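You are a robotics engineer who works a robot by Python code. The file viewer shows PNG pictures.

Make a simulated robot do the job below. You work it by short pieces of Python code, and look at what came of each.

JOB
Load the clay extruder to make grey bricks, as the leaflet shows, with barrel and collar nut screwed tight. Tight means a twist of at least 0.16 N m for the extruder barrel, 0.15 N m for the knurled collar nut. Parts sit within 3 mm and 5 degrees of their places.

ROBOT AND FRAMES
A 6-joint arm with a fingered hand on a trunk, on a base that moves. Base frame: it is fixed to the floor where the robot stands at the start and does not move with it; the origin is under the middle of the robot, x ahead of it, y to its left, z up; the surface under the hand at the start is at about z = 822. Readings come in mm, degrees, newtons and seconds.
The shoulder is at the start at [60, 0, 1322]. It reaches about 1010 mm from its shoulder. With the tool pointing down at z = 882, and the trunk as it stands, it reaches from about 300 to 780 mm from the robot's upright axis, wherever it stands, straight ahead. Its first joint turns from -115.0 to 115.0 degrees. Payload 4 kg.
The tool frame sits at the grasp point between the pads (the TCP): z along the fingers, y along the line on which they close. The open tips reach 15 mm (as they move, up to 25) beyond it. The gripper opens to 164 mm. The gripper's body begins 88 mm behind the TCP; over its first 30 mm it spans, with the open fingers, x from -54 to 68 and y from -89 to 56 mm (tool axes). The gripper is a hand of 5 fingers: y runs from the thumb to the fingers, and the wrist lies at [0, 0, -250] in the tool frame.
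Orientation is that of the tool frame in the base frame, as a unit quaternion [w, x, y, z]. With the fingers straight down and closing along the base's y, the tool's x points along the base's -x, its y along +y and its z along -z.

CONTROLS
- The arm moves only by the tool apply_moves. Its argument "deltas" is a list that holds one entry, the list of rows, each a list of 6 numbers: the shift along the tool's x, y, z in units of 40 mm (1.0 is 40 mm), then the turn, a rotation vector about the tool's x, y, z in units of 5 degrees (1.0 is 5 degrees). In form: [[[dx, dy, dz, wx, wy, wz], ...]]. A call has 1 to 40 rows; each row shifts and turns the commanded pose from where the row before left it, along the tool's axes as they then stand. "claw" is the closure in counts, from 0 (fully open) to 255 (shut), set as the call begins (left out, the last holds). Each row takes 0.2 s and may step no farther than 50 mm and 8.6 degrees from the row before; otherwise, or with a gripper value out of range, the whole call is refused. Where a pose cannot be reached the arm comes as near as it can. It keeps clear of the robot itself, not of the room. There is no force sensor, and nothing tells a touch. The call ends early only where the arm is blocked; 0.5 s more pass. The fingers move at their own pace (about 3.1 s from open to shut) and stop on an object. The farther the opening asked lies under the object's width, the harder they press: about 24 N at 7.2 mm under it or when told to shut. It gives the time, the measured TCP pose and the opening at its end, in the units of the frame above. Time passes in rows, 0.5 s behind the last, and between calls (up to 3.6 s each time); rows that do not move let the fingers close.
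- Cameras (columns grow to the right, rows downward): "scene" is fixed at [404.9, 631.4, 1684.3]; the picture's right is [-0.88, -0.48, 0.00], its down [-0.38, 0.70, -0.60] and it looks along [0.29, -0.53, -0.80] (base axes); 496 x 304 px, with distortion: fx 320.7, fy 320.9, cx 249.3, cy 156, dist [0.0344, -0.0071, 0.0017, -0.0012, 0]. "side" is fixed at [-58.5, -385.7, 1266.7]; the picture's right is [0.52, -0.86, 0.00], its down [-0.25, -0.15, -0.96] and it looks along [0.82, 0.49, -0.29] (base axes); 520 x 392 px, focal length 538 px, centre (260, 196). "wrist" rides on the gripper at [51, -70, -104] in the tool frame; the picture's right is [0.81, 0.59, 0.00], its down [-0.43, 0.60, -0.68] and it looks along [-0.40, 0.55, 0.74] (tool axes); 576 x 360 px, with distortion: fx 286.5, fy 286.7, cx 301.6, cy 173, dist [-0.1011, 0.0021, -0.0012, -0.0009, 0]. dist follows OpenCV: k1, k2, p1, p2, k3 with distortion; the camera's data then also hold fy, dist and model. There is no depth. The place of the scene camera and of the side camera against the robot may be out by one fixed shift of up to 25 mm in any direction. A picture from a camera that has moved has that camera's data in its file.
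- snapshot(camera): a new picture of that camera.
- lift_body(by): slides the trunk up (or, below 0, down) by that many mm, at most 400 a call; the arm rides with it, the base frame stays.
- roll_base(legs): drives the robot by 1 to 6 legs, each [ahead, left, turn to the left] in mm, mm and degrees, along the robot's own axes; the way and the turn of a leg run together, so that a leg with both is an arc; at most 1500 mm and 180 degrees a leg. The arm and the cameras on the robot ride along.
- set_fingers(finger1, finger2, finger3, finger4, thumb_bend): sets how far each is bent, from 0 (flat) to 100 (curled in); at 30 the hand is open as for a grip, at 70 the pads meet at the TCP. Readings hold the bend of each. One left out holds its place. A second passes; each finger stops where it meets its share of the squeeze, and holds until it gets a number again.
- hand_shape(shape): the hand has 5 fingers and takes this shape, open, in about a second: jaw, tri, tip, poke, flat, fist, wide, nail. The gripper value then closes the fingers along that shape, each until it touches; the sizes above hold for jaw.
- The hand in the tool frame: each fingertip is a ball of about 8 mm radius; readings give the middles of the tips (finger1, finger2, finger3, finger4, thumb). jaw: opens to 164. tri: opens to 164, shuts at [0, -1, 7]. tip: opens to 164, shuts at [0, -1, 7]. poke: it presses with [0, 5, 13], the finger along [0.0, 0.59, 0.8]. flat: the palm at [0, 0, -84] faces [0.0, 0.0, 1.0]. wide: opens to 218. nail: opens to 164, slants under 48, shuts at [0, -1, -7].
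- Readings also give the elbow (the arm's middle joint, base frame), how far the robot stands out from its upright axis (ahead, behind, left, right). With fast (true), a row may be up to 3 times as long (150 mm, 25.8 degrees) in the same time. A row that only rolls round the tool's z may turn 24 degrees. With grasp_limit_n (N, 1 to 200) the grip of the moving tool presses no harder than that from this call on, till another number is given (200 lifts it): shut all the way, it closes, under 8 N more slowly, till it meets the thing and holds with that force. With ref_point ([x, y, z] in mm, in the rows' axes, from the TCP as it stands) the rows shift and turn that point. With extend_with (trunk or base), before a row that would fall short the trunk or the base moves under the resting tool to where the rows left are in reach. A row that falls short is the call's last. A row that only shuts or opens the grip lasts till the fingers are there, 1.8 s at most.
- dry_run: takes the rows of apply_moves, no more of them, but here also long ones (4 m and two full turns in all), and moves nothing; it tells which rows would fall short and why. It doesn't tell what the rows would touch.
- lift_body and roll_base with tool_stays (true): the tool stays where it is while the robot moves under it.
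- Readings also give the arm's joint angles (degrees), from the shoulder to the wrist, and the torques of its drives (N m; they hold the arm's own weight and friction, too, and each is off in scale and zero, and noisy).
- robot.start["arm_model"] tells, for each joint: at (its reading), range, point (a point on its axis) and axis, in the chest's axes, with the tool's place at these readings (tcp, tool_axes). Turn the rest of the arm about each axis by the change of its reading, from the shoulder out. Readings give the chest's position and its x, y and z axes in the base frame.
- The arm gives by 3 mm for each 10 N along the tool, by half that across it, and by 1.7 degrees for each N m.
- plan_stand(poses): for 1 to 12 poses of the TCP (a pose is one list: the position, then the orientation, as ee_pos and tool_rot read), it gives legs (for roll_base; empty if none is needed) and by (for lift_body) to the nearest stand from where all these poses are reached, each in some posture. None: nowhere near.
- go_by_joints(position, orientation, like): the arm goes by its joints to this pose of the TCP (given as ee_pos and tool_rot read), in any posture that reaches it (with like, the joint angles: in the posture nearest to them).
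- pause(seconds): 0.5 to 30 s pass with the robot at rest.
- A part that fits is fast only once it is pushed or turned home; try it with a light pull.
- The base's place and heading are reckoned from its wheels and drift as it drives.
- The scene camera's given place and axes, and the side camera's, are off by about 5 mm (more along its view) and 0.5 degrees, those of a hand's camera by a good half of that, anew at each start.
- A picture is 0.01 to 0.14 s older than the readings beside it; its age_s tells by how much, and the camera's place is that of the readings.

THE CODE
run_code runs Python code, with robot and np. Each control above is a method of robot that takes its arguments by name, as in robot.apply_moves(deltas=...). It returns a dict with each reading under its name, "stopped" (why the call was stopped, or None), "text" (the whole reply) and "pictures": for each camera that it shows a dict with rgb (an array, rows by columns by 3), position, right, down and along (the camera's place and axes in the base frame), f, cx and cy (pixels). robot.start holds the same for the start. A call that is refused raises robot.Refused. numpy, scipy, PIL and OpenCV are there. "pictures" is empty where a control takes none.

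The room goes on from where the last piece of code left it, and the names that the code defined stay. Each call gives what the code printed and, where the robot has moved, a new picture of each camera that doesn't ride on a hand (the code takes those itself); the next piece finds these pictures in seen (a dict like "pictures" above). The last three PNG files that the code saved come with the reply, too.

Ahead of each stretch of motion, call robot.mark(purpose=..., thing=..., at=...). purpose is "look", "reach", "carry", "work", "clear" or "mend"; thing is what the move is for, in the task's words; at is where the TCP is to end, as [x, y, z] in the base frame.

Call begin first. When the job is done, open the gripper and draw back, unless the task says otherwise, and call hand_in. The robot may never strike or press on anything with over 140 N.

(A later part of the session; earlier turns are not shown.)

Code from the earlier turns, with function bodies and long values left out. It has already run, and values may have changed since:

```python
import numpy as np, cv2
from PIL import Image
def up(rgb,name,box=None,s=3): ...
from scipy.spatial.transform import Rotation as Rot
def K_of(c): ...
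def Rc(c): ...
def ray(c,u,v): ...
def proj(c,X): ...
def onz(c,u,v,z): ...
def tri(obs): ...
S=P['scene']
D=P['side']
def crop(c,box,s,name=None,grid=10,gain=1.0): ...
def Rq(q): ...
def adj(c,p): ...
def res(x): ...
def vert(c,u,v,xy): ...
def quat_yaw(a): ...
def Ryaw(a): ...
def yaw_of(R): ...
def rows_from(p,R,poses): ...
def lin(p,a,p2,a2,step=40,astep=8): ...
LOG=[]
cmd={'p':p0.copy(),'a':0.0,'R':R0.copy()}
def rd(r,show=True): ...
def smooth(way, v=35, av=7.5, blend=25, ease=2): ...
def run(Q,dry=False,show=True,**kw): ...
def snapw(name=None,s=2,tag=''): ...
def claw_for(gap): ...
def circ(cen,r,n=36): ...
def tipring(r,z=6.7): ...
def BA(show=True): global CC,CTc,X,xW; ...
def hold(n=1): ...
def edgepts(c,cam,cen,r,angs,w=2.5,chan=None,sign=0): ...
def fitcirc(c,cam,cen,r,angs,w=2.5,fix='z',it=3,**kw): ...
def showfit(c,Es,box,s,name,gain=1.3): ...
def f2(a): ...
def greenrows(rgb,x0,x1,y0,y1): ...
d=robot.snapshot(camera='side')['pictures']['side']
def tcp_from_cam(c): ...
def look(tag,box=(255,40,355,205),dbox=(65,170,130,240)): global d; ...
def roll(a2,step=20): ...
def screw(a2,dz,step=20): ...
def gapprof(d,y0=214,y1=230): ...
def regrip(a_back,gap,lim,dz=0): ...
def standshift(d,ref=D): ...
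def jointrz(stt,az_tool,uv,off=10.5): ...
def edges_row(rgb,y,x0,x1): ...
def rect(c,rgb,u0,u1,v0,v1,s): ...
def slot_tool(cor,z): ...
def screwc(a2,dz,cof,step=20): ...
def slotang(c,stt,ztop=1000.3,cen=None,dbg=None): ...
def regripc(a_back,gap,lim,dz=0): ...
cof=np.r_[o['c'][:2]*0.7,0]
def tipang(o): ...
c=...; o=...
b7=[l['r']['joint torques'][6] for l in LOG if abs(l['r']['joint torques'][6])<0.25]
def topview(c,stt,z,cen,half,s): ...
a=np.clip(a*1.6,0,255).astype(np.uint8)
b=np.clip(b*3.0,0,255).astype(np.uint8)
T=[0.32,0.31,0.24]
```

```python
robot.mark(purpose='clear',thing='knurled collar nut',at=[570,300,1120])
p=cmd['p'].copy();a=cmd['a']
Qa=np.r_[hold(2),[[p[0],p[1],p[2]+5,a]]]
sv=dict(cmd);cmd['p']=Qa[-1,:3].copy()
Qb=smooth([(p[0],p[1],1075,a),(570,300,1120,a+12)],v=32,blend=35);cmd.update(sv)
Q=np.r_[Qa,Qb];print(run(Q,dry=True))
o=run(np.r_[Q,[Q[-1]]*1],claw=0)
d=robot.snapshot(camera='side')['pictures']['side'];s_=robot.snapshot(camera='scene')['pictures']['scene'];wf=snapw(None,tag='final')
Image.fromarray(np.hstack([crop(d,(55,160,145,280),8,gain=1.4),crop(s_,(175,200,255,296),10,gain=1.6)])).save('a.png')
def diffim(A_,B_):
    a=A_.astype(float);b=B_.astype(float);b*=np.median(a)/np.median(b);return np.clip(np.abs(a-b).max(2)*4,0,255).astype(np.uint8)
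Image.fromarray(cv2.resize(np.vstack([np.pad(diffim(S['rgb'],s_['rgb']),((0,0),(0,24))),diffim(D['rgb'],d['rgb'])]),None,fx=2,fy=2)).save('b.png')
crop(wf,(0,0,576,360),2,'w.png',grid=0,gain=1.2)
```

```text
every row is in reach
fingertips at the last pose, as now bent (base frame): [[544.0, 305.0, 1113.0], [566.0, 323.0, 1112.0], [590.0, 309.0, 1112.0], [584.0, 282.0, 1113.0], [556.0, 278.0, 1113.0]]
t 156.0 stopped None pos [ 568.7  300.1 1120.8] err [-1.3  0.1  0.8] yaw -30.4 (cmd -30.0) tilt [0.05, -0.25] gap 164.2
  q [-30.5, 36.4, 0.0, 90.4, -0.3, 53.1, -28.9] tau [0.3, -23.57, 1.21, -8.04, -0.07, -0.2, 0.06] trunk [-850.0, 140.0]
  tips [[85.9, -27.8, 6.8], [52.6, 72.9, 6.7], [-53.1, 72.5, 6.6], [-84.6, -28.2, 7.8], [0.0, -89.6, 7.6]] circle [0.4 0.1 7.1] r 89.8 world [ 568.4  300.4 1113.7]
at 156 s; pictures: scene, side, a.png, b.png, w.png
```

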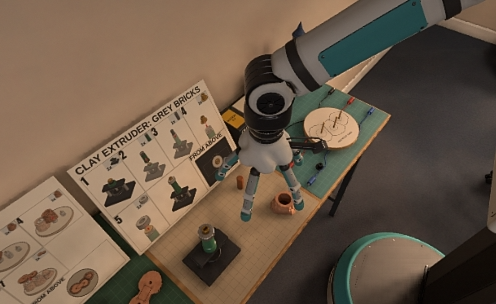

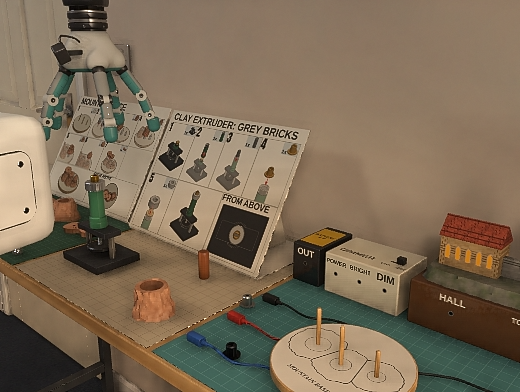

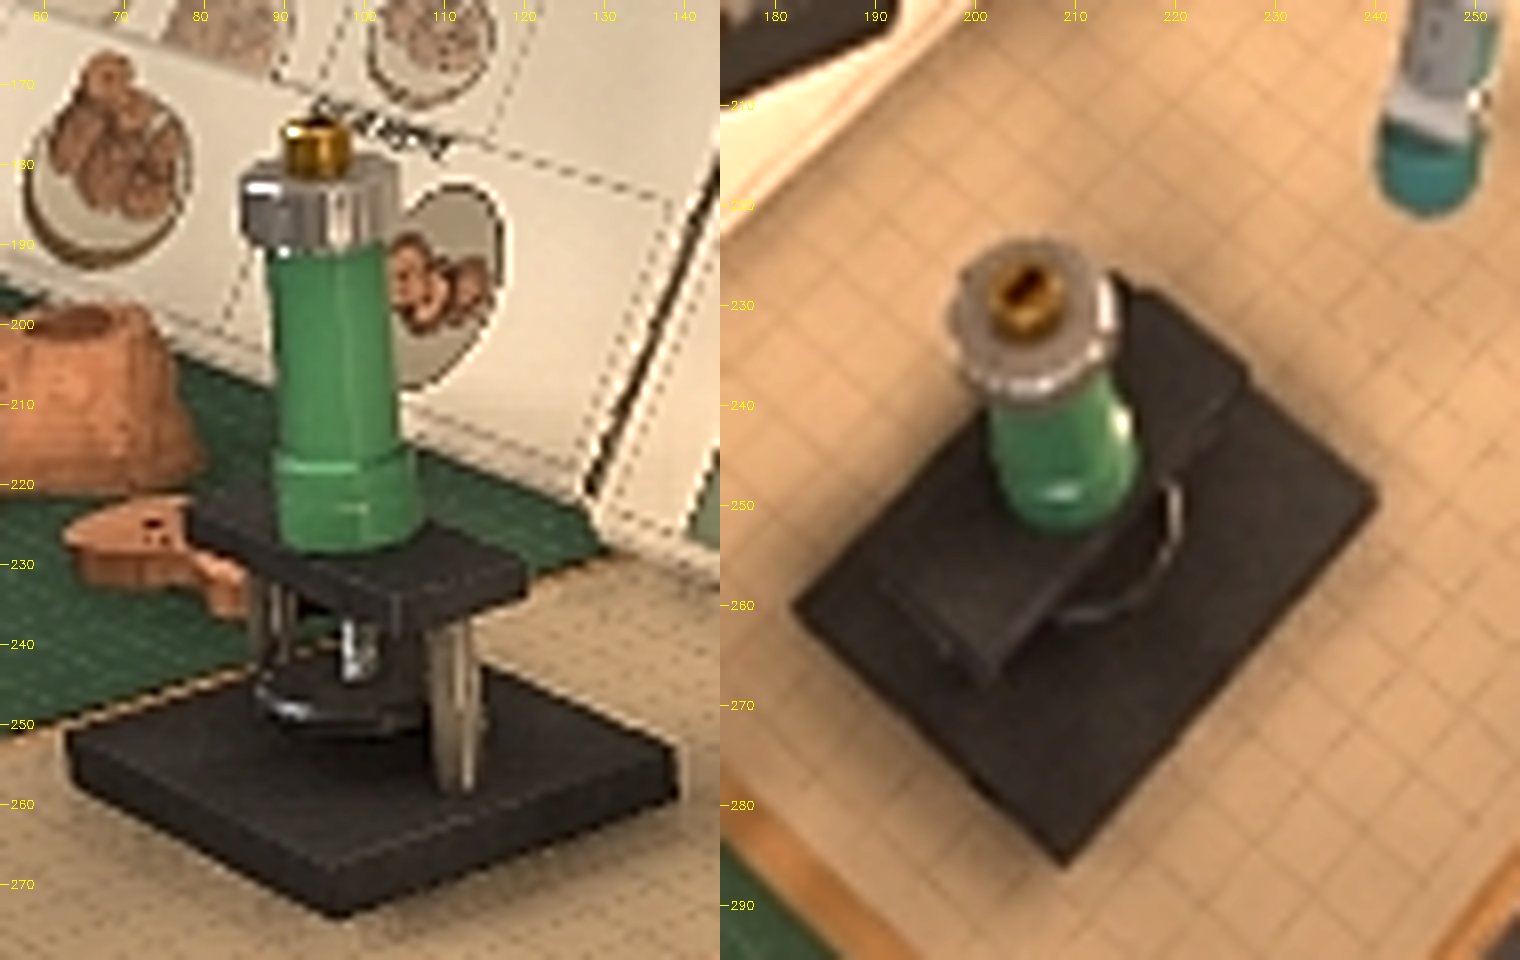

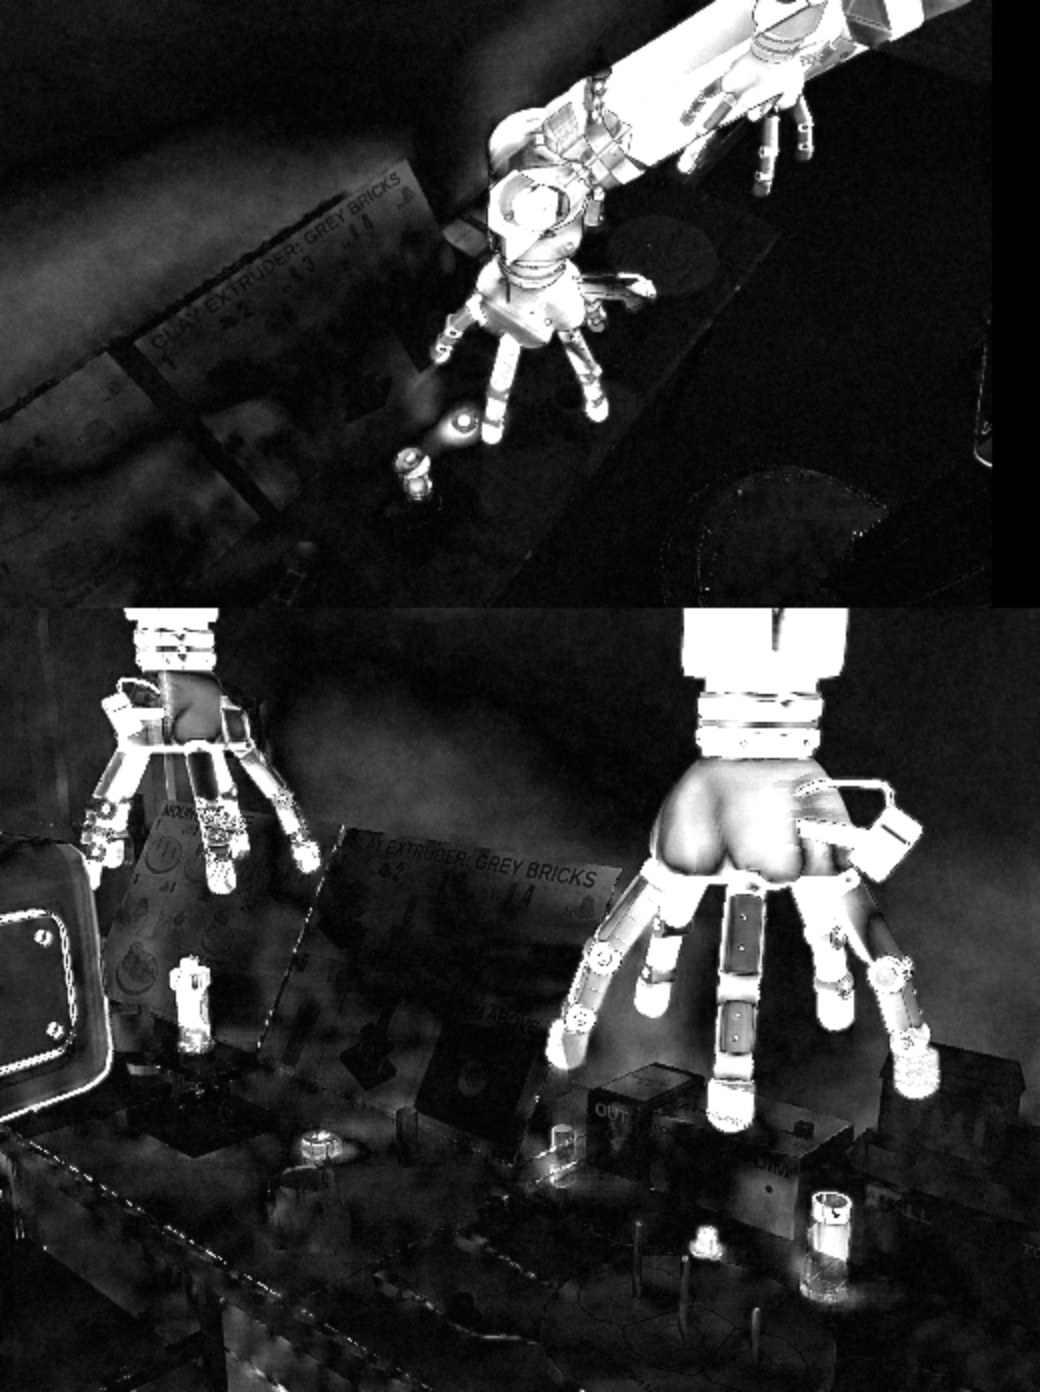

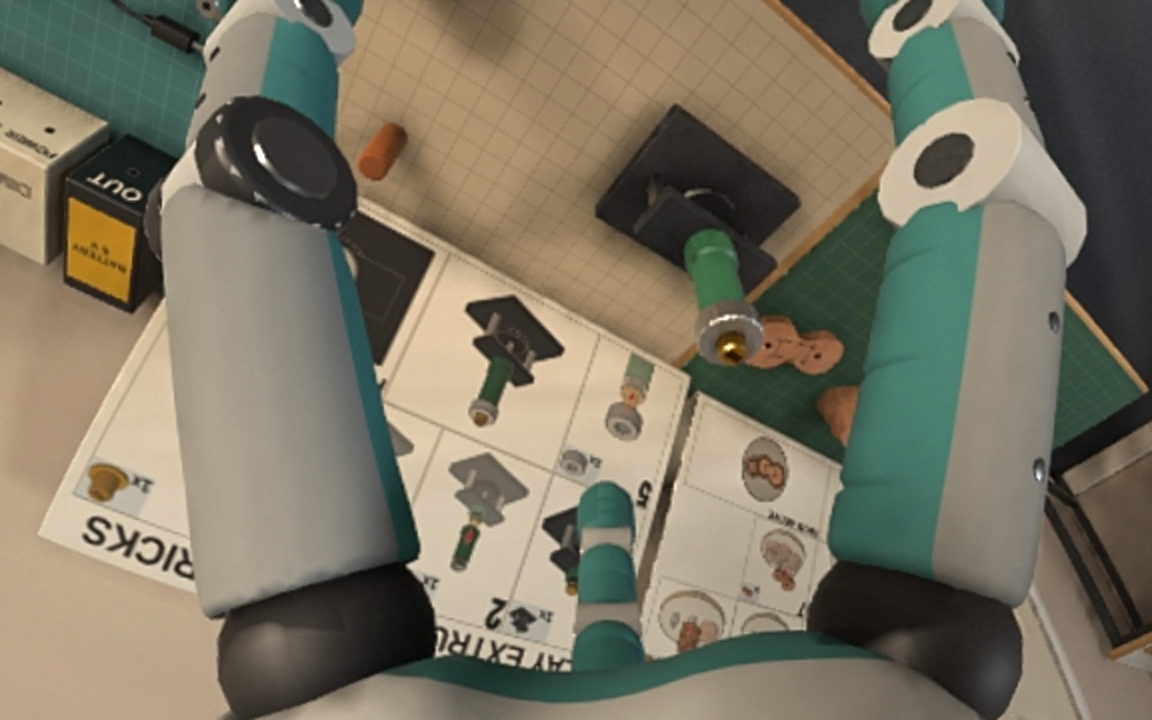

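Request:
hand_in()

```text
Handed in.
```

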